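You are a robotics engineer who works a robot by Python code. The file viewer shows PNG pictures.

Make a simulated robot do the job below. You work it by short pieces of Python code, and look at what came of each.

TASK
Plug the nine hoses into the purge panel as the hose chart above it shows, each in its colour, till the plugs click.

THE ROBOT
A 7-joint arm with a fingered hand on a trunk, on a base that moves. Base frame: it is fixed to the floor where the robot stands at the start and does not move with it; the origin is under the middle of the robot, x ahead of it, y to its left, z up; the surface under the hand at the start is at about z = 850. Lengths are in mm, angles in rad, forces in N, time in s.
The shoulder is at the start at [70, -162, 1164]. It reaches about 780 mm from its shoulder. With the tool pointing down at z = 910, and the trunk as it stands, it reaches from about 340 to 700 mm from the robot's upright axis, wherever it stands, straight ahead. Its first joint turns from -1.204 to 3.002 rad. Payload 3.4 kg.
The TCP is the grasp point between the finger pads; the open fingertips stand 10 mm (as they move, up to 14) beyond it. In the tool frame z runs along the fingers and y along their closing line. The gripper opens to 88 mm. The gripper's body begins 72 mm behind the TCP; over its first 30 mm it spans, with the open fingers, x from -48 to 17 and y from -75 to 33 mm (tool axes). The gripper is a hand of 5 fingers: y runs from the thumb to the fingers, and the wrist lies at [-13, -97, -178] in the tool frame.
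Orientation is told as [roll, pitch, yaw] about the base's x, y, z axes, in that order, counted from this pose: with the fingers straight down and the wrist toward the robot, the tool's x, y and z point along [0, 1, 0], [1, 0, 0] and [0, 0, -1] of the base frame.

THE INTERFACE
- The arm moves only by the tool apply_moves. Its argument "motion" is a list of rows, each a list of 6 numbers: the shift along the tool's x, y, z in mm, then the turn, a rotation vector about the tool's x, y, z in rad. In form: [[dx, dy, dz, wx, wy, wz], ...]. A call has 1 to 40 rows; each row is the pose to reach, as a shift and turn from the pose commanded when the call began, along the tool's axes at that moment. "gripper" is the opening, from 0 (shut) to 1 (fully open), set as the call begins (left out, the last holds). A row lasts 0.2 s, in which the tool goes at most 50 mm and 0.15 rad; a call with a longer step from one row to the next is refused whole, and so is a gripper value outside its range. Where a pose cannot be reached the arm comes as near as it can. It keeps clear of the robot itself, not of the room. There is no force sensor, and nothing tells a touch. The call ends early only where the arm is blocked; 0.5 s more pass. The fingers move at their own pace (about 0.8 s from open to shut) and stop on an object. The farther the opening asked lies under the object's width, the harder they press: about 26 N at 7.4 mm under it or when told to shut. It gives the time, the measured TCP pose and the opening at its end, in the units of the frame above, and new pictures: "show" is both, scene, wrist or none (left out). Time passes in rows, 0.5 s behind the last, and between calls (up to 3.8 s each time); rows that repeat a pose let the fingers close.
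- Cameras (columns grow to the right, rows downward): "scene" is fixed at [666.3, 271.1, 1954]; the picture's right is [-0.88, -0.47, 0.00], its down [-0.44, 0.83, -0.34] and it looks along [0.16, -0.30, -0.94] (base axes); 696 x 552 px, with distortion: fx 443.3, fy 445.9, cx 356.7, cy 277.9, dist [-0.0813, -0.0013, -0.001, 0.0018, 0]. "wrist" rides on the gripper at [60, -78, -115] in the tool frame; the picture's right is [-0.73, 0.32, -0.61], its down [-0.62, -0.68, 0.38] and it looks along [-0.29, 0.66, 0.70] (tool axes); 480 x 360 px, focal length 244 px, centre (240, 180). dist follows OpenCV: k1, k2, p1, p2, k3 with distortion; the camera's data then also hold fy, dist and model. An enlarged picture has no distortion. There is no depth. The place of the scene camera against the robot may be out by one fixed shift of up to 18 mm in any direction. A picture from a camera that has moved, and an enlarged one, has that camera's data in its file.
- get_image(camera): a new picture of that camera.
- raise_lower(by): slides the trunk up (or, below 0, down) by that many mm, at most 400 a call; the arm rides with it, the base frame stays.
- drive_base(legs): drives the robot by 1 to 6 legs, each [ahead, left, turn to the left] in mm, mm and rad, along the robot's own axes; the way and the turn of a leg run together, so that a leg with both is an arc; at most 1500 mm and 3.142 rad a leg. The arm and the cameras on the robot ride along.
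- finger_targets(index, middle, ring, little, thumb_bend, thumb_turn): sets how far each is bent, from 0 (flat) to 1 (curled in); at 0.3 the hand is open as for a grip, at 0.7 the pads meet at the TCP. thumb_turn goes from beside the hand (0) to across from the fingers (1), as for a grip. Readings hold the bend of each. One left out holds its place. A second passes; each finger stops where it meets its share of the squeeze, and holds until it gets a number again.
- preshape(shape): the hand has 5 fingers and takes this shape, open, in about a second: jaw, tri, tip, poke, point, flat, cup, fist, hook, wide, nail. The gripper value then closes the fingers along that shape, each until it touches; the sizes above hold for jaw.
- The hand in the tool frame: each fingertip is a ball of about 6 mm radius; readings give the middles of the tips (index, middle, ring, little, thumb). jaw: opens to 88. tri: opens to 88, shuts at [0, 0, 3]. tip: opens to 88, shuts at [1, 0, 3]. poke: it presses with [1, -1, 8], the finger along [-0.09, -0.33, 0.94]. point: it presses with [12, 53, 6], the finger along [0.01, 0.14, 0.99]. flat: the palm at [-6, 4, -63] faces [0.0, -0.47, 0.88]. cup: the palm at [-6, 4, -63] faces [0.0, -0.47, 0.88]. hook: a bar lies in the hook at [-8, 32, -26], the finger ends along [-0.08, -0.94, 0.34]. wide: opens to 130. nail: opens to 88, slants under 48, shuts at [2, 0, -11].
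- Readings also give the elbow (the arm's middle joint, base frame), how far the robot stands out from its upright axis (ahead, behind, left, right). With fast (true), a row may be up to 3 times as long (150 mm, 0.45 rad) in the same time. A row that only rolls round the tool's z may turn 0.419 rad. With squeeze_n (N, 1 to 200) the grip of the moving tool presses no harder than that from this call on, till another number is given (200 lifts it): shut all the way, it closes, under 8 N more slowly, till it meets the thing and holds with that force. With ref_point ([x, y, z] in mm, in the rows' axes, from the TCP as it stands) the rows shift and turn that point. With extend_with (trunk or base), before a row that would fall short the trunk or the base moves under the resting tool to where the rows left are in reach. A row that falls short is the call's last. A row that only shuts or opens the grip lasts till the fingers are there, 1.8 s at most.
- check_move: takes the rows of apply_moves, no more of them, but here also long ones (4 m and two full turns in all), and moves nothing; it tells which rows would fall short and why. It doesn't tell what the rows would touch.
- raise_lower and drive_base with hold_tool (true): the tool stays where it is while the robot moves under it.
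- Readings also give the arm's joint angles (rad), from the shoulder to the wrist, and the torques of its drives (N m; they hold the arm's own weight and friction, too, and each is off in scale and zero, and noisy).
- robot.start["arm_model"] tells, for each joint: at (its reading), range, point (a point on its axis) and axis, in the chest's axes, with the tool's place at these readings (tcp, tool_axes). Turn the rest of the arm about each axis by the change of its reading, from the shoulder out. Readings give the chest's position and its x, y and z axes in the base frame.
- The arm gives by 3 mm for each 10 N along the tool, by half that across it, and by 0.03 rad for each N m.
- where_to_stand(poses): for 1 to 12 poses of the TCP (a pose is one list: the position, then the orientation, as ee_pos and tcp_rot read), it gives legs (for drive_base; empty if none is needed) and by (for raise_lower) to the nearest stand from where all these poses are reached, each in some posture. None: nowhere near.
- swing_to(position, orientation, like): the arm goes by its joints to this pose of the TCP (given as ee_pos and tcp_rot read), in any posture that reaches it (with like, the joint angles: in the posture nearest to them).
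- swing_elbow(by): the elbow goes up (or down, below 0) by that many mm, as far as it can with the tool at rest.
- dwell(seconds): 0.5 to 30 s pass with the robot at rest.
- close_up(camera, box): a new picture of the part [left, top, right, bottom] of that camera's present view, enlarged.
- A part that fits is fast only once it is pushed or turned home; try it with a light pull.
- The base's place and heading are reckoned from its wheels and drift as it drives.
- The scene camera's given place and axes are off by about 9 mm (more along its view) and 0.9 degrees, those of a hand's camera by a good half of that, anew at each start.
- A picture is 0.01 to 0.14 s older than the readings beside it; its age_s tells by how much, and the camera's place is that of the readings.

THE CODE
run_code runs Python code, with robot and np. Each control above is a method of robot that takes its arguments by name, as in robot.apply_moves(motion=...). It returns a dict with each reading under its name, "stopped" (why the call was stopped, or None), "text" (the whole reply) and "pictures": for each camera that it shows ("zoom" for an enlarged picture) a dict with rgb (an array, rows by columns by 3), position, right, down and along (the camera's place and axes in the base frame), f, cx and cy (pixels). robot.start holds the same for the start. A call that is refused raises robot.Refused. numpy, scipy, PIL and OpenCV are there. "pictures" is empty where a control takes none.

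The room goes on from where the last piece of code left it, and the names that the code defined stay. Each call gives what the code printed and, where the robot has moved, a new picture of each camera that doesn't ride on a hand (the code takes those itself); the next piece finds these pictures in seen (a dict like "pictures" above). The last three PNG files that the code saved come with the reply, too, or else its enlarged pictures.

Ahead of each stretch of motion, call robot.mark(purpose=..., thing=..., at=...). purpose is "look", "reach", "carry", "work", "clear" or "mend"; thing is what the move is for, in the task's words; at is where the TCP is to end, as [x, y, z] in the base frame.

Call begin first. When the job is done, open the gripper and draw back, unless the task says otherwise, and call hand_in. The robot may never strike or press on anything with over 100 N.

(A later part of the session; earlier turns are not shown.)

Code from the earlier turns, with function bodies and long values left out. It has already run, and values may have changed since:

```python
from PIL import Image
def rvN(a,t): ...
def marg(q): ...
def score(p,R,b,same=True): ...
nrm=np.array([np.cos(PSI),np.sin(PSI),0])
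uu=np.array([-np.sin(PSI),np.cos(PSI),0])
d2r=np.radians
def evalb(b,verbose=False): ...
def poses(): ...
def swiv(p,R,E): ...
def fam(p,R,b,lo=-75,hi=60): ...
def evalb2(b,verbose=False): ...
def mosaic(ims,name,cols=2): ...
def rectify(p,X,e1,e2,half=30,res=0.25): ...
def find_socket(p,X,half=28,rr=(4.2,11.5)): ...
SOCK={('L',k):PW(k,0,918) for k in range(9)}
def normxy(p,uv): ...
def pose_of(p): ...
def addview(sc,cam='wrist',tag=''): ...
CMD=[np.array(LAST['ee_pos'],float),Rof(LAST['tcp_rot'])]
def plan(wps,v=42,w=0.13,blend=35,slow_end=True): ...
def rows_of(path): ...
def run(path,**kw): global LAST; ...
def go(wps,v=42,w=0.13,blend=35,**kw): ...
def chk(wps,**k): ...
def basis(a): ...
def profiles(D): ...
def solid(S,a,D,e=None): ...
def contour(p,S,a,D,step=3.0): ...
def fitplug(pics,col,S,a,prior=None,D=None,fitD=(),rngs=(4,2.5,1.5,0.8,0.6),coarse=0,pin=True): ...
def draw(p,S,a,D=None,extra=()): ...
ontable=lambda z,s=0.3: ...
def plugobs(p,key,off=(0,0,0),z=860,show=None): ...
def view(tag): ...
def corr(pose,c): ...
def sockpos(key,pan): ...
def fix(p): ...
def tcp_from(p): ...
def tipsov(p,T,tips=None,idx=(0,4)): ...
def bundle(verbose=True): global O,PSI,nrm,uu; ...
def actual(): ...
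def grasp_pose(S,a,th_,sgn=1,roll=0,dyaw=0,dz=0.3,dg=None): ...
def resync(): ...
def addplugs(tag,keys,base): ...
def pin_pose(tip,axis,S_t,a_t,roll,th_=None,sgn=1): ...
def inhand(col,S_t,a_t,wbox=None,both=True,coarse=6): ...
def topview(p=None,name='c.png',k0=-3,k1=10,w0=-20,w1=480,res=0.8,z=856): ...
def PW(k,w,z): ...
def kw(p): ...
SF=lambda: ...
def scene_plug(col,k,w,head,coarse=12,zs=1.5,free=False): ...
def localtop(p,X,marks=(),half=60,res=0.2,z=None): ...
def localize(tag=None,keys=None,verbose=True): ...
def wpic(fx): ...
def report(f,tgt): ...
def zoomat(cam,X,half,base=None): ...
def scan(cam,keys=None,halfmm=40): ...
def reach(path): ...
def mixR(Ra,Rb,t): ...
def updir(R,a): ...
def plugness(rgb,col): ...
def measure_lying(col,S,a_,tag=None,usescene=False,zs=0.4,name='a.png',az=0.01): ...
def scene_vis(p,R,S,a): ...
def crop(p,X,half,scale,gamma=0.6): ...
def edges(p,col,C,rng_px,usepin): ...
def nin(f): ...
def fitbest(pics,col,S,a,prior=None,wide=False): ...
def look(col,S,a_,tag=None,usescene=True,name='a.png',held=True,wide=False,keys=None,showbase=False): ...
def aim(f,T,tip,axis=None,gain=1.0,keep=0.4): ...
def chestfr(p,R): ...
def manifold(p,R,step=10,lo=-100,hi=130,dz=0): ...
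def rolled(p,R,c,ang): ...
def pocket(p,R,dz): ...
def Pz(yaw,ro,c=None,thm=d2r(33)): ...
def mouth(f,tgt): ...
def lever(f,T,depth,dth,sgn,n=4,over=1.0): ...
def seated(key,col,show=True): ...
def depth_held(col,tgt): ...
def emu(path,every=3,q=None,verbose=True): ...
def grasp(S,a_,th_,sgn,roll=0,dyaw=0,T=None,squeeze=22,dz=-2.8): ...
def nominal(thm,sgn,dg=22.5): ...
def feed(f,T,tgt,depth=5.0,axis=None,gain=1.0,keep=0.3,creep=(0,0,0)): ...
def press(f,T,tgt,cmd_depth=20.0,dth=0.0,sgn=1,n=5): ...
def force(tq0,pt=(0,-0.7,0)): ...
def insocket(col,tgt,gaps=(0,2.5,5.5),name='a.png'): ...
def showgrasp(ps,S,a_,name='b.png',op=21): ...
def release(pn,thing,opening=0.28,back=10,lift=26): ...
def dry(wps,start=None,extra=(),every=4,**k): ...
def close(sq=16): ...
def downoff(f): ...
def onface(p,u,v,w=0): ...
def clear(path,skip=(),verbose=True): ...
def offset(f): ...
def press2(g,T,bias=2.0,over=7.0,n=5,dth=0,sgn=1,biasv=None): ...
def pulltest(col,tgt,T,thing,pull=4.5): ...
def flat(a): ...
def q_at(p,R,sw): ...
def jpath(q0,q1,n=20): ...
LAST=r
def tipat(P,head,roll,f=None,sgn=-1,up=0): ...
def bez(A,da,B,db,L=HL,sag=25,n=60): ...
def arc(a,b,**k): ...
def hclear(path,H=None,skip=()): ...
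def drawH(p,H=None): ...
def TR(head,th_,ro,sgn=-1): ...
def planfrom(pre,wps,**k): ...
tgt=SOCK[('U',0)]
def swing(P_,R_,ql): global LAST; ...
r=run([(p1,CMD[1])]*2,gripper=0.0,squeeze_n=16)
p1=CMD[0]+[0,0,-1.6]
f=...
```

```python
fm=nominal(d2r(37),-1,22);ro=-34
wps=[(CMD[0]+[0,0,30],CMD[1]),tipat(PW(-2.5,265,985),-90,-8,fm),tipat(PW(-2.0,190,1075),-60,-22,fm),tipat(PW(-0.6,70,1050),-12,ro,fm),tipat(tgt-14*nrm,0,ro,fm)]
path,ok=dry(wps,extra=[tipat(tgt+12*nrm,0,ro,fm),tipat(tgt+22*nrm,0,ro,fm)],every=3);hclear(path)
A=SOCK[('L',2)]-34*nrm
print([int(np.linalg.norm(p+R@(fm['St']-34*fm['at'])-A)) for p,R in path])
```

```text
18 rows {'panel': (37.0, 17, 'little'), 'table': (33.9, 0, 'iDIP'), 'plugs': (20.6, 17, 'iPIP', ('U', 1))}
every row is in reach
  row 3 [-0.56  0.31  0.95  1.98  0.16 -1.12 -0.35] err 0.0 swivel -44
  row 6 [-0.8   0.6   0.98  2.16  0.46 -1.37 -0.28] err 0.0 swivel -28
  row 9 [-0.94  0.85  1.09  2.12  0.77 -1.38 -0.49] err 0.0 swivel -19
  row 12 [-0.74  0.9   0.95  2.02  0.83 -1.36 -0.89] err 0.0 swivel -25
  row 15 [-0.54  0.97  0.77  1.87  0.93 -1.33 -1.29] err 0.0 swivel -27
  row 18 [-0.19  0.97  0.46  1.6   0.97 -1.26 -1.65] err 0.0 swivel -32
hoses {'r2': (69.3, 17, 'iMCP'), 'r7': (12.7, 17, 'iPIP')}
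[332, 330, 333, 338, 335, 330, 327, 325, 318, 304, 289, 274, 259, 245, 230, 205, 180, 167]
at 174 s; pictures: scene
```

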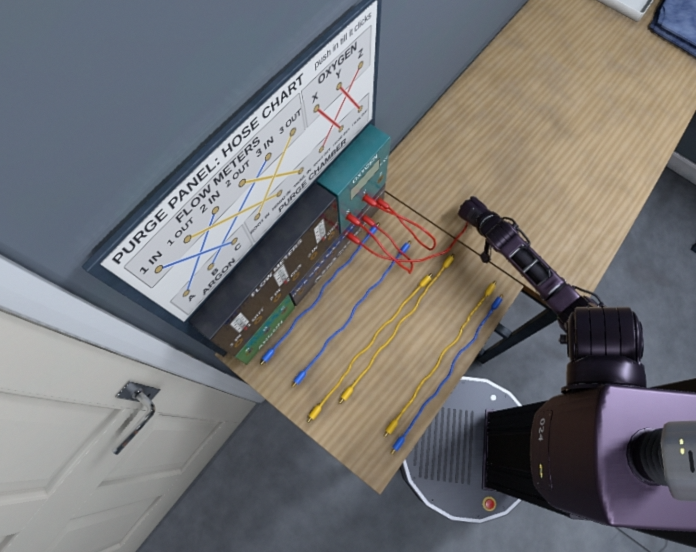

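```python
wps=[(CMD[0]+[0,0,30],CMD[1]),tipat(PW(-2.4,275,985),-92,-10,fm,up=12),tipat(PW(-2.0,185,1080),-62,-25,fm,up=16),tipat(PW(-0.6,70,1052),-12,ro,fm,up=5),tipat(tgt-14*nrm,0,ro,fm)]
path,ok=dry(wps,extra=[tipat(tgt+12*nrm,0,ro,fm),tipat(tgt+22*nrm,0,ro,fm)],every=6);hclear(path)
if ok:
    robot.mark(purpose='carry',thing='red hose plug to socket Z',at=wps[-1][0].round().tolist())
    run(plan(wps[:3]))
    f,T,fx=look('r',f,None,wide=True,showbase=True,usescene=False);print('offset',offset(f))
    Image.fromarray(np.asarray(robot.close_up(camera='scene',box=[320,150,520,308])['pictures']['zoom']['rgb']).astype(np.uint8)).save('b.png')
```

```text
18 rows {'panel': (37.0, 17, 'little'), 'table': (33.4, 0, 'iDIP'), 'plugs': (20.6, 17, 'iPIP', ('U', 1))}
every row is in reach
  row 6 [-0.02  0.09  1.15  2.2  -0.14 -1.41 -1.19] err 0.0 swivel -86
  row 12 [ 1.21  0.09  1.74  2.09 -0.49 -1.41 -3.  ] err 5.3 swivel -168
  row 18 [ 1.1   0.17  1.57  1.57 -0.59 -1.41 -3.  ] err 25.8 swivel -159
hoses {'r2': (69.3, 17, 'iMCP'), 'r7': (12.7, 17, 'iPIP')}
t 176.2 pos [686.8, -332.8, 1071.7] err [ 0.28  0.32 -0.04] [0.002, -0.002, -0.003] gap 9.6 q [0.9, 0.04, 1.59, 2.22, -0.37, -1.41, -2.41] chest z 1320.1 stopped None
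sockets 1 d [ 0.45  0.03 -0.61 -0.17  0.57 -0.04] rms 0.00 T-CMD [ 0.5  -0.6  -1.32] [0.0, -0.002, -0.002]
S [ 687.02 -355.73 1081.6 ] ['73/292'] R 7.90 | tool a [-0.85 -0.29  0.45] theta 27.7 dg 24.5 tips beyond axis 1.0 gap 9.6 sd [2.19 1.19 2.23 4.21 5.23]
offset 1.146821728203574
at 176 s; pictures: scene, a.png, b.png
```

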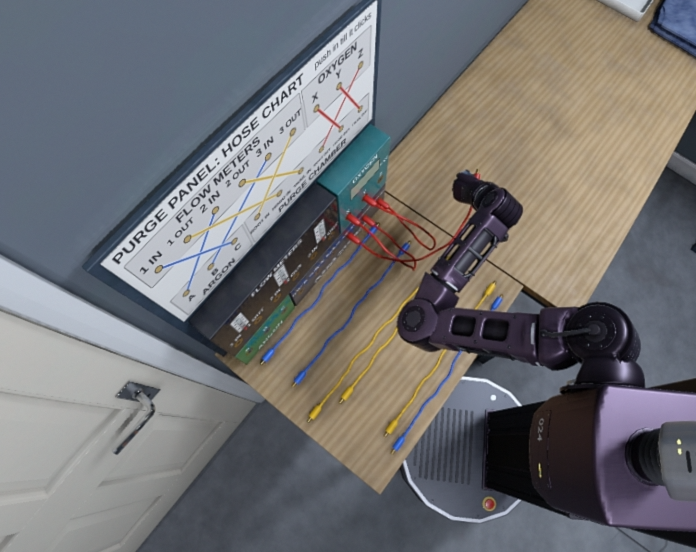

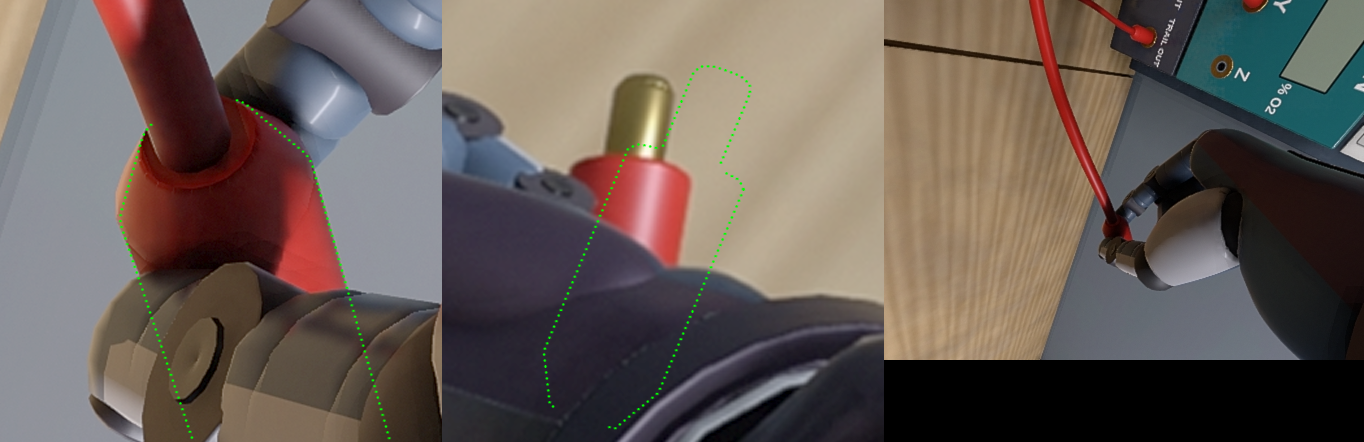

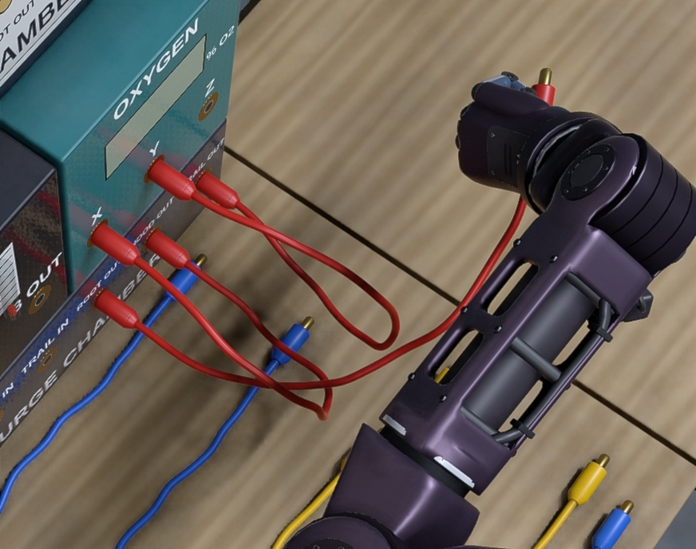

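```python
f,T,fx=look('r',nominal(d2r(36),-1,22),None,wide=True,showbase=True,usescene=True);print('offset',offset(f))
print(LAST['elbow'])
manifold(*CMD,step=15,lo=-181,hi=181)
print('target')
for ro_ in(-34,-10,15):
    print(ro_);P=tipat(tgt+12*nrm,0,ro_,fm);clear([P]);manifold(*P,step=20,lo=-181,hi=181)
wps=[tipat(PW(-0.6,70,1052),-12,ro,fm,up=0),tipat(tgt-14*nrm,0,ro,fm)]
path,ok=dry(wps,extra=[tipat(tgt+12*nrm,0,ro,fm),tipat(tgt+22*nrm,0,ro,fm)],every=2)
```

```text
sockets 1 d [ 0.45  0.03 -0.61 -0.17  0.57 -0.04] rms 0.00 T-CMD [ 0.5  -0.6  -1.32] [0.0, -0.002, -0.002]
S [ 693.37 -357.04 1073.59] ['75/223', '37/90'] R 7.95 | tool a [-0.78  0.01  0.63] theta 39.0 dg 23.7 tips beyond axis 0.1 gap 9.6 sd [0.19 0.37 0.29 0.38 0.69]
offset -0.020324192987340315
[649.8, 41.9, 1129.0]
 -174 [ 1.3   0.1   1.84  2.22 -0.42 -1.23 -2.86] 0.15 elbow z 1231
 -159 [ 1.09  0.06  1.71  2.22 -0.4  -1.33 -2.62] 0.09 elbow z 1174
 -144 [ 0.87  0.04  1.57  2.22 -0.36 -1.42 -2.38] -0.01 elbow z 1122
 -129 [ 0.65  0.06  1.43  2.22 -0.31 -1.5  -2.15] -0.09 elbow z 1080
 -114 [ 0.44  0.1   1.3   2.22 -0.23 -1.57 -1.91] -0.16 elbow z 1049
  -99 [ 0.24  0.17  1.18  2.22 -0.14 -1.62 -1.66] -0.20 elbow z 1032
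  -84 [ 0.04  0.26  1.08  2.22 -0.05 -1.64 -1.42] -0.23 elbow z 1030
  -69 [-0.16  0.38  0.99  2.22  0.06 -1.64 -1.17] -0.22 elbow z 1043
  -54 [-0.35  0.5   0.92  2.22  0.15 -1.61 -0.92] -0.20 elbow z 1071
  -39 [-0.55  0.63  0.88  2.22  0.24 -1.56 -0.68] -0.15 elbow z 1111
  -24 [-0.77  0.77  0.88  2.22  0.31 -1.5  -0.44] -0.08 elbow z 1160
   -9 [-1.02  0.91  0.92  2.22  0.37 -1.41 -0.2 ] 0.00 elbow z 1216
    6 [-1.34  1.03  1.03  2.22  0.4  -1.32  0.03] -0.19 elbow z 1275
   21 [-1.75  1.12  1.25  2.22  0.42 -1.22  0.27] -0.60 elbow z 1332
   36 [ 4.01  1.16  1.57  2.22  0.4  -1.12  0.52] -1.05 elbow z 1384
   51 [ 3.5   1.12  1.89  2.22  0.36 -1.03  0.78] -0.53 elbow z 1426
   66 [ 3.08  1.03  2.11  2.22  0.29 -0.95  1.06] -0.11 elbow z 1457
   81 [ 2.77  0.91  2.22  2.22  0.18 -0.89  1.37] 0.20 elbow z 1474
   96 [ 2.51  0.77  2.26  2.22  0.06 -0.86  1.69] 0.29 elbow z 1476
  111 [ 2.29  0.64  2.26  2.22 -0.07 -0.86  2.02] 0.29 elbow z 1463
  126 [ 2.09  0.5   2.22  2.22 -0.2  -0.89  2.34] 0.29 elbow z 1435
  141 [ 1.9   0.38  2.15  2.22 -0.29 -0.95  2.64] 0.29 elbow z 1395
  156 [ 1.7   0.27  2.07  2.22 -0.36 -1.04  2.92] 0.08 elbow z 1346
  171 [ 1.5   0.17  1.96  2.22 -0.4  -1.13 -3.1 ] -0.10 elbow z 1290
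target
-34
1 rows {'panel': (11.0, 0, 'little'), 'table': (153.8, 0, 'iDIP'), 'plugs': (7.7, 0, 'iPIP', ('U', 1))}
 -171 [ 1.25  0.23  1.7   1.48 -0.74 -1.46  3.07] -0.07 elbow z 1224
 -151 [ 1.03  0.22  1.48  1.48 -0.5  -1.61 -3.01] -0.19 elbow z 1171
 -131 [ 0.81  0.27  1.25  1.48 -0.24 -1.7  -2.77] -0.29 elbow z 1127
 -111 [ 0.6   0.36  1.04  1.48  0.04 -1.72 -2.52] -0.31 elbow z 1098
  -91 [ 0.41  0.48  0.85  1.48  0.31 -1.68 -2.27] -0.27 elbow z 1087
  -71 [ 0.24  0.64  0.67  1.48  0.57 -1.57 -2.04] -0.16 elbow z 1096
  -51 [ 0.08  0.82  0.5   1.48  0.8  -1.41 -1.84] 0.00 elbow z 1123
  -31 [-0.07  1.02  0.34  1.48  1.   -1.22 -1.68] 0.20 elbow z 1166
  -11 [-0.19  1.23  0.18  1.48  1.18 -0.99 -1.55] 0.42 elbow z 1218
    9 [-0.27  1.44 -0.03  1.48  1.36 -0.75 -1.45] 0.66 elbow z 1275
   29 [ 2.49  1.48 -3.05  1.48  1.56 -0.5  -1.4 ] -0.49 elbow z 1328
   49 [ 2.45  1.26  2.99  1.48  1.91 -0.25 -1.52] -0.42 elbow z 1372
   69 [ 2.33  1.05  2.83  1.48 -2.81 -0.11 -2.86] -0.26 elbow z 1401
   89 [ 2.19  0.85  2.67  1.48 -1.78 -0.32  2.63] -0.10 elbow z 1412
  109 [ 2.03  0.67  2.5   1.48 -1.5  -0.57  2.59] 0.06 elbow z 1403
  129 [ 1.86  0.51  2.32  1.48 -1.31 -0.82  2.66] 0.24 elbow z 1376
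  149 [ 1.67  0.37  2.13  1.48 -1.13 -1.06  2.76] 0.24 elbow z 1333
  169 [ 1.47  0.28  1.92  1.48 -0.94 -1.27  2.9 ] 0.10 elbow z 1281
-10
1 rows {'panel': (11.0, 0, 'little'), 'table': (165.6, 0, 'iDIP'), 'plugs': (20.7, 0, 'iPIP', ('U', 1))}
 -176 [ 1.26  0.47  1.81  1.24 -0.67 -1.74 -3.08] -0.32 elbow z 1233
 -156 [ 1.05  0.44  1.61  1.24 -0.35 -1.84 -2.89] -0.43 elbow z 1188
 -136 [ 0.84  0.46  1.4   1.24 -0.01 -1.88 -2.66] -0.47 elbow z 1148
 -116 [ 0.64  0.51  1.2   1.24  0.33 -1.85 -2.44] -0.43 elbow z 1121
  -96 [ 0.45  0.59  1.01  1.24  0.64 -1.75 -2.24] -0.33 elbow z 1108
  -76 [ 0.26  0.7   0.83  1.24  0.93 -1.59 -2.09] -0.18 elbow z 1111
  -56 [ 0.08  0.84  0.65  1.24  1.2  -1.4  -1.98] 0.01 elbow z 1131
  -36 [-0.08  1.    0.49  1.24  1.45 -1.19 -1.92] 0.23 elbow z 1164
  -16 [-0.24  1.17  0.34  1.24  1.73 -0.97 -1.93] 0.44 elbow z 1206
    4 [-0.41  1.35  0.2   1.24  2.06 -0.76 -2.02] 0.65 elbow z 1253
   24 [-0.7   1.54  0.2   1.24  2.51 -0.6  -2.25] 0.35 elbow z 1299
   44 [ 2.5   1.42  2.98  1.24  3.12 -0.52 -2.64] -0.42 elbow z 1338
   64 [ 2.33  1.24  2.85  1.24 -2.55 -0.59 -3.04] -0.29 elbow z 1366
   84 [ 2.17  1.06  2.71  1.24 -2.09 -0.75  3.  ] -0.14 elbow z 1378
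  104 [ 2.01  0.9   2.55  1.24 -1.75 -0.95  2.9 ] 0.02 elbow z 1375
  124 [ 1.83  0.75  2.38  1.24 -1.47 -1.17  2.89] 0.11 elbow z 1356
  144 [ 1.65  0.63  2.2   1.24 -1.21 -1.38  2.95] 0.03 elbow z 1323
  164 [ 1.46  0.53  2.01  1.24 -0.95 -1.58  3.05] -0.16 elbow z 1280
15
1 rows {'panel': (11.0, 0, 'little'), 'table': (163.3, 0, 'tIP'), 'plugs': (31.2, 0, 'iTip', ('U', 1))}
 -162 [ 0.99  0.7   1.81  0.83 -0.17 -1.93 -2.7 ] -0.51 elbow z 1194
 -142 [ 0.82  0.68  1.59  0.83  0.2  -1.92 -2.54] -0.51 elbow z 1169
 -122 [ 0.65  0.69  1.37  0.83  0.56 -1.87 -2.39] -0.45 elbow z 1150
 -102 [ 0.49  0.73  1.15  0.83  0.91 -1.77 -2.28] -0.35 elbow z 1140
  -82 [ 0.34  0.8   0.93  0.83  1.23 -1.63 -2.21] -0.22 elbow z 1139
  -62 [ 0.2   0.89  0.72  0.83  1.55 -1.49 -2.18] -0.07 elbow z 1148
  -42 [ 0.07  0.99  0.49  0.83  1.86 -1.34 -2.2 ] 0.08 elbow z 1165
  -22 [-0.02  1.11  0.25  0.83  2.2  -1.2  -2.27] 0.21 elbow z 1190
   -2 [-0.05  1.24 -0.05  0.83  2.56 -1.1  -2.39] 0.30 elbow z 1218
   18 [ 0.08  1.36 -0.5   0.83  2.96 -1.04 -2.55] -0.09 elbow z 1246
   38 [ 0.72  1.44 -1.45  0.83 -2.92 -1.04 -2.72] -0.06 elbow z 1271
   58 [ 1.47  1.38 -2.52  0.83 -2.53 -1.1  -2.88] 0.04 elbow z 1290
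   78 [ 1.66  1.26 -3.03  0.83 -2.17 -1.21 -3.  ] -0.46 elbow z 1301
   98 [ 1.64  1.13  2.94  0.83 -1.84 -1.35 -3.06] -0.38 elbow z 1302
  118 [ 1.56  1.01  2.69  0.83 -1.52 -1.5  -3.08] -0.13 elbow z 1293
  138 [ 1.44  0.9   2.47  0.83 -1.2  -1.65 -3.05] -0.23 elbow z 1275
  158 [ 1.3   0.81  2.25  0.83 -0.88 -1.78 -2.97] -0.36 elbow z 1251
  178 [ 1.15  0.74  2.03  0.83 -0.53 -1.87 -2.85] -0.46 elbow z 1223
11 rows {'panel': (37.0, 10, 'little'), 'table': (153.8, 10, 'iDIP'), 'plugs': (20.6, 10, 'iPIP', ('U', 1))}
would fall short: row 4, 5, 6, 7, 8, 9, 10, 11, 12, 13 (row 4: joint 6, 7 at its end (1 is at the shoulder); short by 3.0 mm and 0.035 rad; another posture of the arm reaches the last pose; with extend_with the robot looks for a place from which the rows are in reach)
  row 2 [ 1.12  0.08  1.71  2.18 -0.44 -1.41 -2.76] err 0.0 swivel -161
  row 4 [ 1.26  0.11  1.75  2.1  -0.55 -1.41 -3.  ] err 2.7 swivel -170
  row 6 [ 1.24  0.12  1.69  1.99 -0.64 -1.41 -3.  ] err 12.6 swivel -168
  row 8 [ 1.23  0.14  1.64  1.84 -0.71 -1.41 -3.  ] err 21.7 swivel -166
  row 10 [ 1.13  0.15  1.59  1.63 -0.62 -1.41 -3.  ] err 26.2 swivel -160
  row 11 [ 1.1   0.16  1.57  1.57 -0.59 -1.41 -3.  ] err 26.5 swivel -158
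at 176 s; pictures: scene, a.png
```

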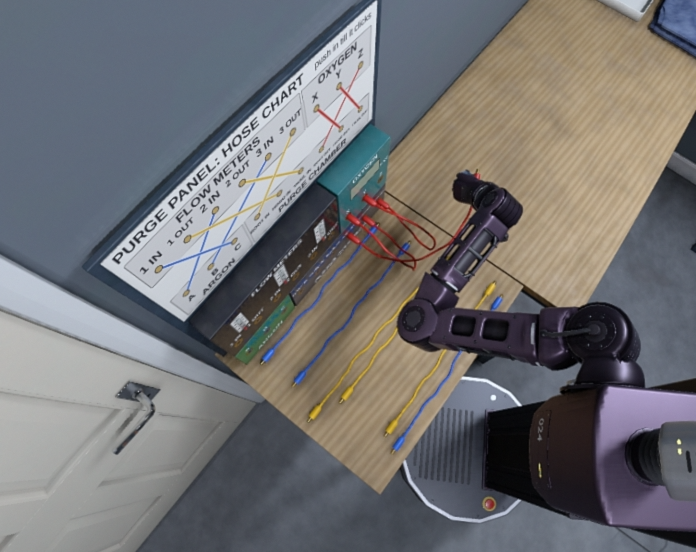

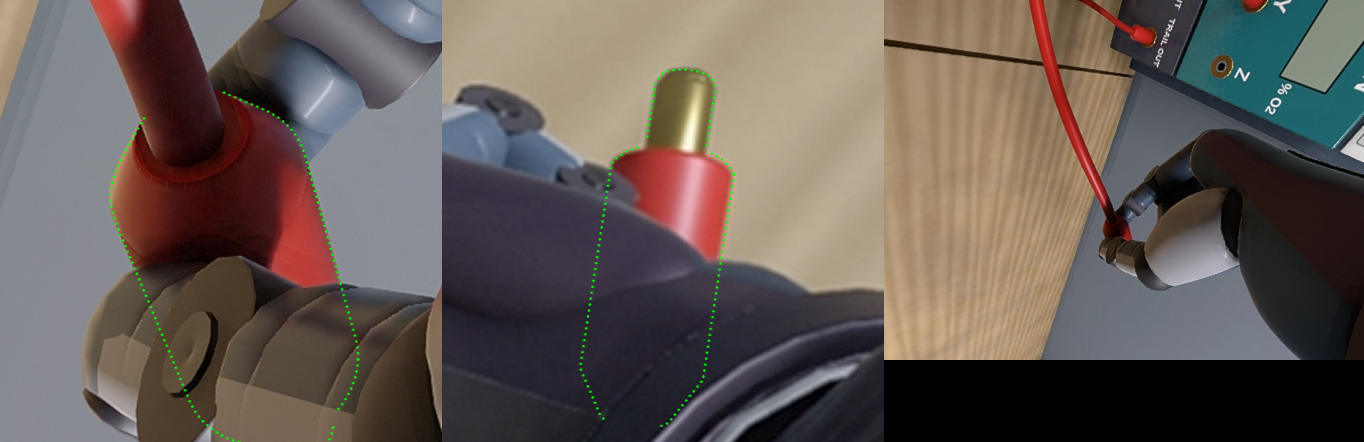

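```python
q1=np.array(LAST['joint angles'])
def pinfo(pa,f):
    o=[]
    for p,R in pa:
        a=R@f['at'];t=p+R@f['St']+12*a;o.append(np.r_[kw(t),t[2],np.degrees(np.arctan2(a@uu,a@nrm)),np.degrees(np.arcsin(a[2])),np.linalg.norm(t-46*a-A)])
    return np.array(o).round(1).tolist()
fm=dict(St=f['St'],at=f['at'],theta=f['theta'])
for nm,P in (('a',tipat(PW(-0.6,70,1052),-12,-34,fm)),('b',tipat(PW(-1.3,120,1060),-35,-25,fm)),('c',tipat(PW(-1.8,160,1060),-55,-15,fm))):
    for sw in(-45,-25):
        ql=q_at(*P,sw);pa,el=jpath(q1,ql,12);print(nm,sw,ql);clear(pa);hclear(pa);print(pinfo(pa[1::2],fm), 'elbow min z',el[:,2].min().round())
```

```text
a -45 [-0.32  0.81  0.78  1.89  0.82 -1.49 -1.51]
12 rows {'panel': (61.9, 9, 'iTip'), 'table': (192.7, 11, 'iDIP'), 'plugs': (82.6, 11, 'iDIP', ('U', 1))}
hoses {'r2': (111.8, 11, 'iMCP'), 'r7': (61.1, 11, 'iPIP')}
[[-2.6, 157.7, 1130.8, -60.3, 24.3, 357.8], [-2.7, 121.2, 1174.0, -52.6, 31.2, 377.4], [-2.3, 82.0, 1192.1, -40.6, 32.7, 369.2], [-1.7, 51.9, 1175.3, -27.5, 27.6, 333.3], [-1.1, 44.5, 1124.6, -17.4, 16.2, 278.3], [-0.6, 70.4, 1051.9, -12.0, 0.0, 227.3]] elbow min z 1064.0
a -25 [-0.62  1.    0.79  1.89  0.96 -1.26 -1.32]
12 rows {'panel': (55.2, 9, 'iTip'), 'table': (192.7, 11, 'iDIP'), 'plugs': (82.6, 11, 'iDIP', ('U', 1))}
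hoses {'r2': (111.9, 11, 'iMCP'), 'r7': (61.1, 11, 'iPIP')}
[[-2.9, 168.7, 1143.6, -62.5, 27.6, 381.1], [-3.1, 133.8, 1203.0, -55.0, 37.2, 415.6], [-2.7, 87.8, 1230.6, -40.8, 39.9, 410.2], [-1.9, 48.6, 1210.6, -25.6, 33.7, 365.1], [-1.1, 37.6, 1144.5, -15.4, 19.5, 293.1], [-0.6, 70.4, 1052.0, -12.0, 0.0, 227.3]] elbow min z 1064.0
b -45 [-0.39  0.7   0.95  2.01  0.73 -1.54 -1.18]
12 rows {'panel': (111.0, 9, 'palmL'), 'table': (205.1, 11, 'iDIP'), 'plugs': (126.5, 11, 'iPIP', ('U', 1))}
hoses {'r2': (144.0, 11, 'iMCP'), 'r7': (95.9, 11, 'iPIP')}
[[-2.6, 174.8, 1115.5, -64.2, 21.6, 355.3], [-2.8, 153.9, 1147.7, -61.3, 26.3, 375.0], [-2.7, 127.6, 1163.0, -54.6, 27.1, 371.8], [-2.3, 105.5, 1152.8, -46.1, 22.9, 346.2], [-1.8, 99.5, 1116.0, -38.7, 13.5, 305.9], [-1.3, 120.3, 1059.9, -35.0, -0.0, 268.7]] elbow min z 1053.0
b -25 [-0.7   0.86  0.95  2.01  0.85 -1.32 -0.95]
12 rows {'panel': (107.4, 9, 'iDIP'), 'table': (205.1, 11, 'iDIP'), 'plugs': (126.5, 11, 'iPIP', ('U', 1))}
hoses {'r2': (144.0, 11, 'iMCP'), 'r7': (95.9, 11, 'iPIP')}
[[-2.9, 186.0, 1126.1, -66.5, 24.5, 376.9], [-3.2, 167.3, 1173.0, -64.2, 31.9, 410.8], [-3.0, 134.9, 1198.1, -56.2, 33.9, 410.7], [-2.5, 103.4, 1186.6, -45.7, 29.1, 376.8], [-1.8, 92.9, 1136.2, -37.5, 17.1, 320.1], [-1.3, 120.3, 1060.0, -35.0, 0.0, 268.7]] elbow min z 1053.0
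c -45 [-0.51  0.62  1.05  2.1   0.64 -1.46 -0.83]
12 rows {'panel': (140.0, 10, 'palmL'), 'table': (209.9, 11, 'iDIP'), 'plugs': (158.3, 11, 'iPIP', ('U', 1))}
hoses {'r2': (170.3, 11, 'iMCP'), 'r7': (123.6, 11, 'iPIP')}
[[-2.6, 189.5, 1107.1, -67.9, 20.4, 358.1], [-2.9, 181.0, 1134.2, -69.1, 24.2, 381.2], [-2.9, 163.8, 1148.3, -66.4, 24.5, 382.7], [-2.7, 146.8, 1141.1, -61.4, 20.4, 363.1], [-2.2, 141.8, 1109.9, -56.6, 12.0, 329.2], [-1.8, 160.3, 1060.0, -55.0, -0.0, 296.7]] elbow min z 1043.0
c -25 [-0.82  0.76  1.04  2.1   0.72 -1.26 -0.57]
12 rows {'panel': (138.2, 10, 'palmL'), 'table': (209.9, 11, 'iDIP'), 'plugs': (158.4, 11, 'iPIP', ('U', 1))}
hoses {'r2': (170.4, 11, 'iMCP'), 'r7': (123.7, 11, 'iPIP')}
[[-2.9, 200.9, 1116.6, -70.4, 23.1, 378.5], [-3.3, 194.9, 1157.6, -72.4, 29.3, 415.0], [-3.3, 171.6, 1181.7, -68.9, 30.8, 419.3], [-2.9, 145.0, 1173.8, -61.9, 26.2, 391.4], [-2.3, 134.9, 1129.7, -55.8, 15.4, 341.9], [-1.8, 160.3, 1060.0, -55.0, -0.0, 296.8]] elbow min z 1044.0
at 176 s; pictures: none, as the robot has not moved
```

```python
Pe=tipat(PW(-0.5,62,1046),-10,-32,fm);qe=q_at(*Pe,-30);print(qe)
for (k_,w_,z_,h_,r_,u_) in((-1.9,165,1062,-58,-15,-5),(-1.9,165,1062,-58,-10,-10),(-1.7,140,1060,-50,-15,-12),(-1.9,140,1055,-58,-15,-5),(-2,130,1055,-60,-10,-5)):
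    P=tipat(PW(k_,w_,z_),h_,r_,fm,up=u_)
    for sw in(-85,):
        ql=q_at(*P,sw);pa,el=jpath(q1,ql,8);pb,el2=jpath(ql,qe,8);print((k_,w_,z_,h_,r_,u_),sw,ql);clear(pa+pb);hclear(pa+pb);print(pinfo((pa+pb)[1::2],fm), 'elbow min z',np.r_[el,el2][:,2].min().round())
```

```text
[-0.51  0.95  0.75  1.85  0.97 -1.28 -1.41]
(-1.9, 165, 1062, -58, -15, -5) -85 [ 0.05  0.44  1.2   2.06  0.36 -1.85 -1.29]
16 rows {'panel': (80.6, 14, 'little'), 'table': (187.6, 15, 'iDIP'), 'plugs': (73.0, 15, 'iDIP', ('U', 1))}
hoses {'r2': (106.4, 15, 'iMCP'), 'r7': (54.1, 15, 'iPIP')}
[[-2.3, 173.2, 1091.4, -64.8, 14.7, 331.2], [-2.4, 159.9, 1096.2, -63.3, 11.7, 331.7], [-2.2, 154.0, 1086.4, -60.0, 5.0, 320.1], [-1.9, 165.2, 1062.0, -58.0, -5.0, 304.9], [-1.8, 122.9, 1086.0, -45.4, 2.5, 300.2], [-1.5, 88.6, 1091.4, -32.3, 5.6, 281.7], [-1.0, 67.5, 1076.9, -20.1, 4.4, 252.1], [-0.5, 62.4, 1045.9, -10.0, 0.0, 217.5]] elbow min z 1050.0
(-1.9, 165, 1062, -58, -10, -10) -85 [ 0.07  0.47  1.27  2.01  0.46 -1.89 -1.26]
16 rows {'panel': (79.9, 14, 'little'), 'table': (187.6, 15, 'iDIP'), 'plugs': (73.0, 15, 'iDIP', ('U', 1))}
hoses {'r2': (106.4, 15, 'iMCP'), 'r7': (54.1, 15, 'iPIP')}
[[-2.3, 170.9, 1087.5, -65.1, 13.6, 328.0], [-2.4, 157.1, 1090.6, -63.6, 9.4, 328.1], [-2.2, 152.2, 1082.0, -60.1, 1.4, 318.5], [-1.9, 165.2, 1062.0, -58.0, -10.0, 307.1], [-1.9, 124.0, 1088.7, -46.3, -0.7, 304.9], [-1.5, 89.2, 1095.6, -33.5, 3.8, 286.9], [-1.0, 67.3, 1080.4, -21.0, 3.8, 255.4], [-0.5, 62.4, 1045.9, -10.0, 0.0, 217.5]] elbow min z 1054.0
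(-1.7, 140, 1060, -50, -15, -12) -85 [ 0.09  0.55  1.17  1.9   0.5  -1.93 -1.32]
16 rows {'panel': (78.9, 14, 'little'), 'table': (187.6, 15, 'iDIP'), 'plugs': (73.0, 15, 'iDIP', ('U', 1))}
hoses {'r2': (106.4, 15, 'iMCP'), 'r7': (54.1, 15, 'iPIP')}
[[-2.3, 156.9, 1093.7, -62.6, 14.2, 325.5], [-2.3, 132.9, 1098.7, -58.4, 10.0, 321.3], [-2.0, 124.0, 1086.5, -52.8, 1.0, 306.0], [-1.7, 140.3, 1060.0, -50.0, -12.0, 291.1], [-1.7, 109.3, 1080.4, -41.0, -3.4, 292.3], [-1.5, 82.7, 1086.0, -30.5, 1.3, 278.7], [-1.0, 65.6, 1074.1, -19.8, 2.2, 252.0], [-0.5, 62.4, 1045.9, -10.0, 0.0, 217.5]] elbow min z 1064.0
(-1.9, 140, 1055, -58, -15, -5) -85 [ 0.09  0.46  1.15  1.97  0.33 -1.79 -1.29]
16 rows {'panel': (78.3, 14, 'little'), 'table': (187.6, 15, 'iDIP'), 'plugs': (73.0, 15, 'iDIP', ('U', 1))}
hoses {'r2': (106.4, 15, 'iMCP'), 'r7': (54.1, 15, 'iPIP')}
[[-2.3, 164.7, 1093.2, -64.4, 14.9, 328.4], [-2.4, 144.2, 1097.3, -62.7, 12.0, 325.6], [-2.2, 132.8, 1084.4, -59.5, 5.2, 309.7], [-1.9, 140.2, 1055.0, -58.0, -5.0, 289.2], [-1.9, 106.4, 1079.3, -45.9, 2.6, 291.0], [-1.5, 78.9, 1086.4, -33.0, 5.7, 277.2], [-1.0, 63.1, 1074.5, -20.6, 4.6, 250.6], [-0.5, 62.4, 1045.9, -10.0, 0.0, 217.5]] elbow min z 1054.0
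(-2, 130, 1055, -60, -10, -5) -85 [ 0.09  0.47  1.17  1.93  0.37 -1.71 -1.24]
16 rows {'panel': (76.3, 13, 'little'), 'table': (187.6, 15, 'iDIP'), 'plugs': (73.0, 15, 'iDIP', ('U', 1))}
hoses {'r2': (106.4, 15, 'iMCP'), 'r7': (54.1, 15, 'iPIP')}
[[-2.4, 163.6, 1092.9, -65.3, 15.3, 329.0], [-2.4, 141.3, 1097.1, -64.3, 12.5, 327.0], [-2.3, 126.9, 1084.5, -61.5, 5.5, 311.1], [-2.0, 130.2, 1055.0, -60.0, -5.0, 288.3], [-1.9, 99.2, 1080.8, -47.8, 2.8, 291.0], [-1.6, 74.2, 1088.3, -34.5, 6.2, 277.5], [-1.0, 60.6, 1075.9, -21.4, 5.0, 250.7], [-0.5, 62.4, 1045.9, -10.0, 0.0, 217.5]] elbow min z 1055.0
at 176 s; pictures: none, as the robot has not moved
```

```python
res=[]
for k_,w_,z_ in((-2.0,150,1055),(-1.8,130,1050),(-2.2,160,1040)):
  for h_ in(-70,-58,-45):
    for r_ in(-45,-30,-15):
      for u_ in(15,25):
        P=tipat(PW(k_,w_,z_),h_,r_,fm,up=u_)
        try: ql=q_at(*P,-85)
        except Exception: continue
        res.append((round(ql[5],2),k_,w_,z_,h_,r_,u_))
res.sort(reverse=True)
for r_ in res:
    if r_[0]>-1.42: print(r_)
```

```text
(np.float64(-1.07), -2.2, 160, 1040, -58, -15, 25)
(np.float64(-1.08), -2.2, 160, 1040, -70, -15, 25)
(np.float64(-1.1), -1.8, 130, 1050, -58, -15, 25)
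(np.float64(-1.13), -1.8, 130, 1050, -45, -15, 25)
(np.float64(-1.13), -2.0, 150, 1055, -58, -15, 25)
(np.float64(-1.15), -1.8, 130, 1050, -70, -15, 25)
(np.float64(-1.15), -2.2, 160, 1040, -45, -15, 25)
(np.float64(-1.16), -2.0, 150, 1055, -70, -15, 25)
(np.float64(-1.18), -2.2, 160, 1040, -45, -30, 25)
(np.float64(-1.2), -2.0, 150, 1055, -45, -15, 25)
(np.float64(-1.21), -1.8, 130, 1050, -45, -30, 25)
(np.float64(-1.21), -2.2, 160, 1040, -58, -30, 25)
(np.float64(-1.24), -2.0, 150, 1055, -45, -30, 25)
(np.float64(-1.24), -2.2, 160, 1040, -45, -45, 25)
(np.float64(-1.26), -1.8, 130, 1050, -58, -30, 25)
(np.float64(-1.28), -2.0, 150, 1055, -58, -30, 25)
(np.float64(-1.29), -1.8, 130, 1050, -45, -45, 25)
(np.float64(-1.29), -2.2, 160, 1040, -70, -30, 25)
(np.float64(-1.31), -2.0, 150, 1055, -45, -45, 25)
(np.float64(-1.33), -2.2, 160, 1040, -58, -45, 25)
(np.float64(-1.33), -2.2, 160, 1040, -70, -15, 15)
(np.float64(-1.34), -2.2, 160, 1040, -58, -15, 15)
(np.float64(-1.36), -1.8, 130, 1050, -58, -15, 15)
(np.float64(-1.36), -1.8, 130, 1050, -70, -30, 25)
(np.float64(-1.38), -1.8, 130, 1050, -70, -15, 15)
(np.float64(-1.38), -2.0, 150, 1055, -70, -30, 25)
(np.float64(-1.38), -2.2, 160, 1040, -45, -15, 15)
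(np.float64(-1.39), -1.8, 130, 1050, -45, -15, 15)
(np.float64(-1.4), -2.0, 150, 1055, -58, -15, 15)
(np.float64(-1.4), -2.0, 150, 1055, -70, -15, 15)
(np.float64(-1.41), -1.8, 130, 1050, -58, -45, 25)
at 176 s; pictures: none, as the robot has not moved
```

```python
P=tipat(PW(-1.7,145,1052),-52,-20,fm,up=23)
Pe=tipat(PW(-0.35,55,1036),-7,-33,fm);qe=q_at(*Pe,-25);print(qe)
for sw in(-85,-70,-55):
    ql=q_at(*P,sw);pa,el=jpath(q1,ql,8);pb,el2=jpath(ql,qe,8);print(sw,ql);clear(pa+pb);hclear(pa+pb);print(pinfo((pa+pb)[1::2],fm), 'elbow',np.r_[el,el2][1::2].round().tolist())
```

```text
[-0.55  1.01  0.7   1.82  1.   -1.19 -1.42]
-85 [ 0.    0.11  1.1   2.15  0.1  -1.23 -1.6 ]
16 rows {'panel': (70.0, 13, 'iTip'), 'table': (177.2, 15, 'iDIP'), 'plugs': (61.2, 15, 'iDIP', ('U', 1))}
hoses {'r2': (94.6, 15, 'iMCP'), 'r7': (41.1, 15, 'iPIP')}
[[-2.3, 177.6, 1096.2, -63.1, 21.1, 333.3], [-2.3, 163.1, 1101.4, -60.9, 25.5, 329.5], [-2.1, 149.3, 1087.4, -56.7, 26.3, 307.7], [-1.7, 145.3, 1051.8, -52.0, 23.0, 274.9], [-1.5, 97.3, 1075.7, -38.8, 24.1, 266.6], [-1.2, 64.3, 1079.6, -25.4, 20.3, 249.5], [-0.7, 50.2, 1064.1, -14.3, 11.8, 225.9], [-0.3, 55.4, 1036.0, -7.0, 0.0, 204.0]] elbow [[609.0, 20.0, 1083.0], [559.0, -3.0, 1048.0], [503.0, -29.0, 1025.0], [444.0, -55.0, 1016.0], [432.0, -129.0, 1036.0], [427.0, -194.0, 1074.0], [433.0, -246.0, 1125.0], [450.0, -280.0, 1182.0]]
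-70 [-0.18  0.21  0.98  2.15  0.11 -1.2  -1.34]
16 rows {'panel': (76.0, 15, 'little'), 'table': (177.2, 15, 'iDIP'), 'plugs': (61.2, 15, 'iDIP', ('U', 1))}
hoses {'r2': (94.6, 15, 'iMCP'), 'r7': (41.1, 15, 'iPIP')}
[[-2.4, 181.4, 1107.2, -65.0, 22.9, 346.7], [-2.5, 164.2, 1119.5, -63.0, 28.3, 346.4], [-2.2, 146.4, 1102.3, -57.8, 28.6, 318.1], [-1.7, 145.3, 1051.9, -52.0, 23.0, 274.9], [-1.4, 102.0, 1060.1, -38.3, 21.2, 255.9], [-1.1, 72.7, 1058.8, -25.6, 16.6, 236.9], [-0.7, 57.8, 1049.5, -15.0, 9.2, 218.8], [-0.3, 55.4, 1036.0, -7.0, 0.0, 204.0]] elbow [[601.0, 9.0, 1075.0], [541.0, -27.0, 1039.0], [474.0, -65.0, 1022.0], [406.0, -102.0, 1025.0], [408.0, -161.0, 1052.0], [415.0, -212.0, 1089.0], [429.0, -252.0, 1133.0], [450.0, -280.0, 1182.0]]
-55 [-0.36  0.34  0.87  2.15  0.1  -1.18 -1.08]
16 rows {'panel': (76.0, 15, 'little'), 'table': (175.3, 13, 'iDIP'), 'plugs': (61.2, 15, 'iDIP', ('U', 1))}
hoses {'r2': (94.6, 15, 'iMCP'), 'r7': (41.1, 15, 'iPIP')}
[[-2.6, 186.3, 1119.5, -67.2, 24.7, 362.2], [-2.7, 165.6, 1140.7, -65.5, 31.4, 365.8], [-2.3, 142.3, 1119.7, -59.0, 31.2, 329.3], [-1.7, 145.3, 1051.9, -52.0, 23.0, 274.9], [-1.4, 107.7, 1048.4, -38.5, 19.0, 250.8], [-1.0, 81.0, 1043.7, -26.4, 13.7, 230.9], [-0.7, 64.2, 1039.0, -15.9, 7.2, 215.3], [-0.3, 55.4, 1036.0, -7.0, 0.0, 204.0]] elbow [[594.0, -4.0, 1070.0], [524.0, -53.0, 1035.0], [449.0, -103.0, 1028.0], [378.0, -151.0, 1048.0], [391.0, -193.0, 1074.0], [407.0, -230.0, 1106.0], [427.0, -259.0, 1142.0], [450.0, -280.0, 1182.0]]
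at 176 s; pictures: none, as the robot has not moved
```

```python
ql=q_at(*P,-80)
robot.mark(purpose='carry',thing='red hose plug to socket Z',at=tipat(tgt-14*nrm,0,-34,fm)[0].round().tolist())
r=swing(P[0],P[1],ql)
f,T,fx=look('r',fm,None,wide=True,showbase=True,usescene=True);print('offset',offset(f))
Image.fromarray(np.asarray(robot.close_up(camera='scene',box=[320,150,520,308])['pictures']['zoom']['rgb']).astype(np.uint8)).save('b.png')
wps=[tipat(PW(-0.6,70,1045),-15,-32,fm,up=8),tipat(tgt-14*nrm,0,ro,fm)]
path,ok=dry(wps,extra=[tipat(tgt+12*nrm,0,ro,fm),tipat(tgt+22*nrm,0,ro,fm)],every=2)
```

```text
Traceback (most recent call last):
  File "code138", line 3, in <module>
    r=swing(P[0],P[1],ql)
  File "code125", line 5, in swing
    r=robot.swing_to(position=list(map(float,P_)),orientation=rpy(R_).tolist(),like=list(map(float,ql)));LAST=r
Refused: it found no way there; nothing moved
at 176 s; pictures: scene
```

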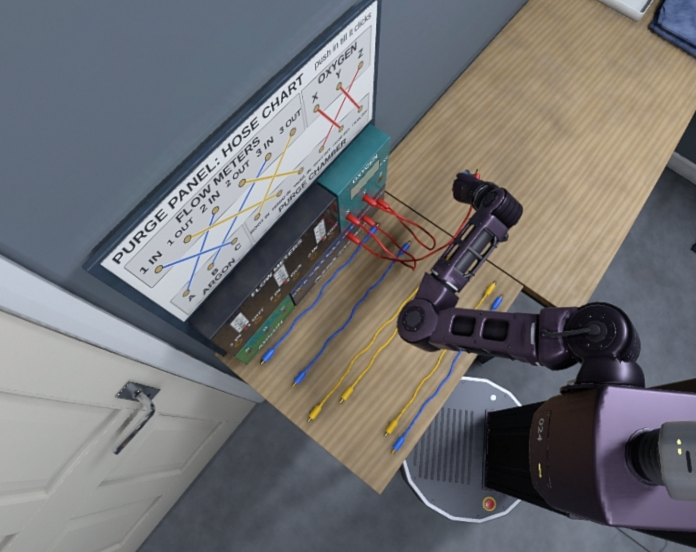

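```python
P=tipat(PW(-1.7,150,1055),-56,-18,fm,up=24)
path,ok=dry([P],every=2)
manifold(*P,step=15,lo=-170,hi=-20)
save=[c.copy() for c in CMD];CMD[0],CMD[1]=P
for wps in([tipat(PW(-0.6,70,1040),-15,-32,fm,up=12),tipat(tgt-14*nrm,0,ro,fm)],[tipat(PW(-0.9,80,1030),-15,-30,fm,up=22),tipat(PW(-0.2,45,1018),0,-34,fm,up=12),tipat(tgt-14*nrm,0,ro,fm)]):
  for sw in(-100,-90):
    print(sw);emu(plan(wps),3,q=q_at(*P,sw))
CMD[0],CMD[1]=save
```

```text
4 rows {'panel': (144.3, 3, 'palmL'), 'table': (184.4, 3, 'iDIP'), 'plugs': (131.4, 3, 'iMCP', ('U', 1))}
every row is in reach
  row 2 [ 0.24  0.06  1.23  2.2  -0.05 -1.39 -1.76] err 0.0 swivel -103
  row 4 [ 0.13  0.03  1.18  2.16  0.05 -1.2  -1.71] err 0.0 swivel -97
 -166 [ 1.08  0.01  1.92  2.16  0.03 -1.25 -2.9 ] 0.10 elbow z 1168
 -151 [ 0.88 -0.05  1.76  2.16  0.04 -1.24 -2.64] 0.17 elbow z 1119
 -136 [ 0.67 -0.07  1.6   2.16  0.05 -1.23 -2.38] 0.18 elbow z 1076
 -121 [ 0.45 -0.06  1.43  2.16  0.05 -1.22 -2.12] 0.19 elbow z 1044
 -106 [ 0.25 -0.01  1.27  2.16  0.05 -1.21 -1.86] 0.20 elbow z 1023
  -91 [ 0.05  0.06  1.12  2.16  0.05 -1.2  -1.6 ] 0.22 elbow z 1015
  -76 [-0.14  0.17  0.99  2.16  0.04 -1.19 -1.33] 0.23 elbow z 1021
  -61 [-0.31  0.3   0.88  2.16  0.03 -1.18 -1.07] 0.24 elbow z 1040
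  -46 [-0.48  0.44  0.79  2.16  0.02 -1.17 -0.8 ] 0.24 elbow z 1071
  -31 [-0.65  0.6   0.72  2.16  0.01 -1.17 -0.53] 0.25 elbow z 1112
-100
  row 3 [ 0.07  0.14  1.1   2.11  0.22 -1.35 -1.84] err 0.0 swivel -90
  row 6 [-0.16  0.46  0.88  1.99  0.52 -1.39 -1.72] err 0.0 swivel -64
  row 9 [-0.11  0.76  0.63  1.69  0.79 -1.39 -1.78] err 0.0 swivel -50
  row 10 [-0.08  0.8   0.58  1.63  0.82 -1.39 -1.8 ] err 0.0 swivel -48
-90
  row 3 [-0.04  0.2   1.03  2.11  0.24 -1.32 -1.69] err 0.0 swivel -81
  row 6 [-0.19  0.48  0.87  1.99  0.53 -1.37 -1.69] err 0.0 swivel -62
  row 9 [-0.12  0.77  0.63  1.69  0.8  -1.38 -1.77] err 0.0 swivel -48
  row 10 [-0.09  0.81  0.58  1.63  0.84 -1.38 -1.79] err 0.0 swivel -47
-100
  row 3 [ 0.05  0.1   1.16  2.09  0.3  -1.23 -1.93] err 0.0 swivel -91
  row 6 [-0.06  0.25  1.07  1.96  0.56 -1.27 -2.11] err 0.0 swivel -79
  row 9 [-0.13  0.6   0.77  1.77  0.73 -1.36 -1.95] err 0.0 swivel -58
  row 11 [-0.1   0.82  0.57  1.63  0.84 -1.37 -1.78] err 0.0 swivel -46
-90
  row 3 [-0.08  0.16  1.07  2.09  0.31 -1.18 -1.76] err 0.0 swivel -80
  row 6 [-0.18  0.32  0.99  1.96  0.6  -1.19 -1.97] err 0.0 swivel -69
  row 9 [-0.17  0.63  0.75  1.77  0.76 -1.32 -1.91] err 0.0 swivel -55
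  row 11 [-0.12  0.84  0.56  1.63  0.86 -1.35 -1.77] err 0.0 swivel -44
at 176 s; pictures: scene
```

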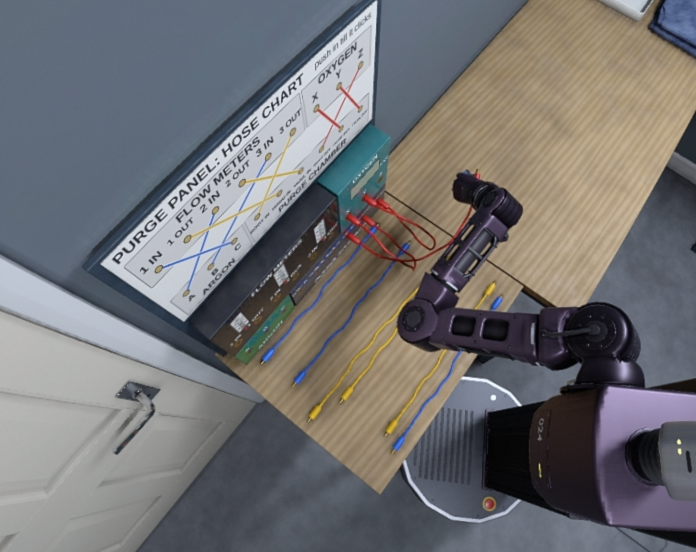

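```python
rest=[tipat(PW(-0.9,80,1030),-15,-30,fm,up=20),tipat(PW(-0.2,45,1018),0,-34,fm,up=10),tipat(tgt-14*nrm,0,ro,fm)]
full=planfrom(plan([P]),rest);reach(full+[tipat(tgt+22*nrm,0,ro,fm)])
robot.mark(purpose='carry',thing='red hose plug to socket Z',at=rest[-1][0].round().tolist())
run(plan([P]));print(LAST['elbow'])
path,ok=dry(rest,extra=[tipat(tgt+12*nrm,0,ro,fm),tipat(tgt+22*nrm,0,ro,fm)],every=3);hclear(path)
Image.fromarray(np.asarray(robot.close_up(camera='scene',box=[320,150,520,308])['pictures']['zoom']['rgb']).astype(np.uint8)).save('b.png')
```

```text
every row is in reach
t 178.0 pos [720.3, -322.6, 1043.0] err [ 0.07 -0.21  0.25] [0.006, -0.002, -0.004] gap 9.6 q [0.86, -0.06, 1.74, 2.17, 0.04, -1.24, -2.6] chest z 1320.3 stopped None
[627.2, 66.1, 1112.6]
11 rows {'panel': (39.4, 10, 'little'), 'table': (152.1, 8, 'iDIP'), 'plugs': (21.8, 10, 'iPIP', ('U', 1))}
every row is in reach
  row 3 [ 0.58 -0.01  1.55  2.09  0.17 -1.4  -2.53] err 0.0 swivel -129
  row 6 [ 0.11  0.19  1.18  1.96  0.48 -1.4  -2.25] err 0.0 swivel -92
  row 9 [-0.1   0.56  0.8   1.78  0.7  -1.41 -1.98] err 0.0 swivel -62
  row 11 [-0.07  0.78  0.59  1.63  0.81 -1.41 -1.82] err 0.0 swivel -49
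hoses {'r2': (69.9, 10, 'iMCP'), 'r7': (13.3, 10, 'iPIP')}
at 178 s; pictures: scene, b.png
```

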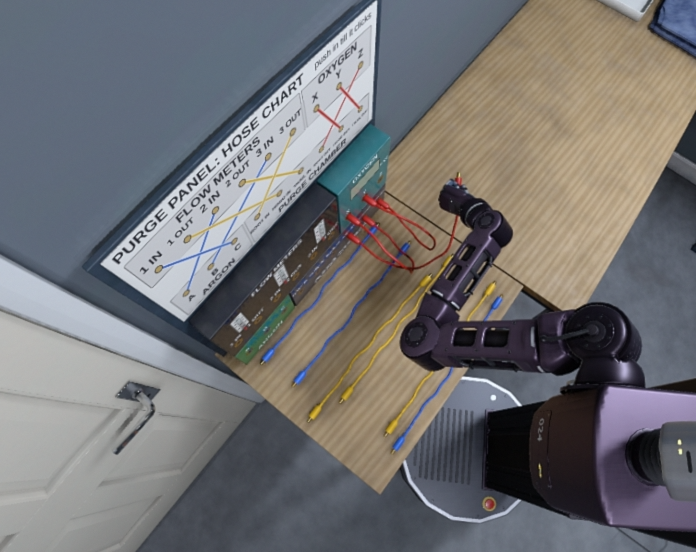

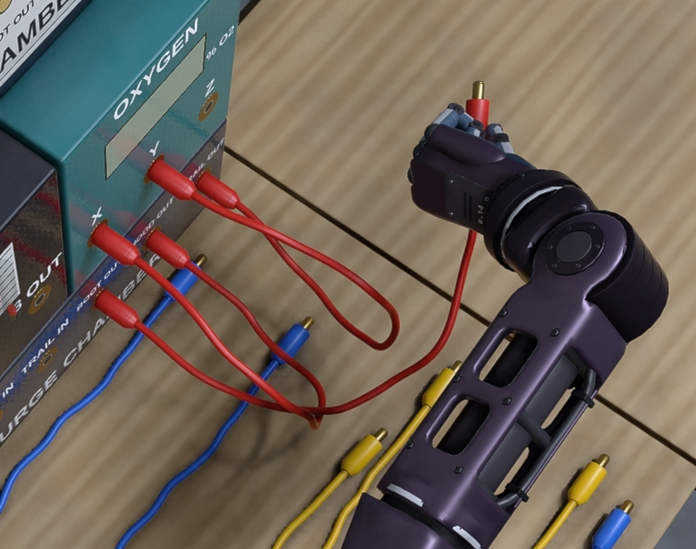

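```python
r=robot.swing_elbow(by=-96);LAST=r
print(r['elbow'],r['joint angles'],np.array(r['ee_pos'])-CMD[0],r['stopped'],r['clock'])
path,ok=dry(rest,extra=[tipat(tgt+12*nrm,0,ro,fm),tipat(tgt+22*nrm,0,ro,fm)],every=3);hclear(path)
```

```text
[488.1, -6.4, 1017.5] [0.199, 0.0, 1.227, 2.171, 0.045, -1.208, -1.792] [0.77 0.99 1.45] None 179.5
11 rows {'panel': (39.4, 10, 'little'), 'table': (152.1, 8, 'iDIP'), 'plugs': (21.8, 10, 'iPIP', ('U', 1))}
every row is in reach
  row 3 [ 0.08  0.1   1.17  2.1   0.28 -1.26 -1.93] err 0.0 swivel -92
  row 6 [-0.04  0.26  1.07  1.96  0.54 -1.31 -2.08] err 0.0 swivel -79
  row 9 [-0.14  0.6   0.77  1.78  0.73 -1.37 -1.93] err 0.0 swivel -57
  row 11 [-0.09  0.82  0.57  1.63  0.84 -1.38 -1.78] err 0.0 swivel -46
hoses {'r2': (69.9, 10, 'iMCP'), 'r7': (13.3, 10, 'iPIP')}
at 180 s; pictures: scene
```

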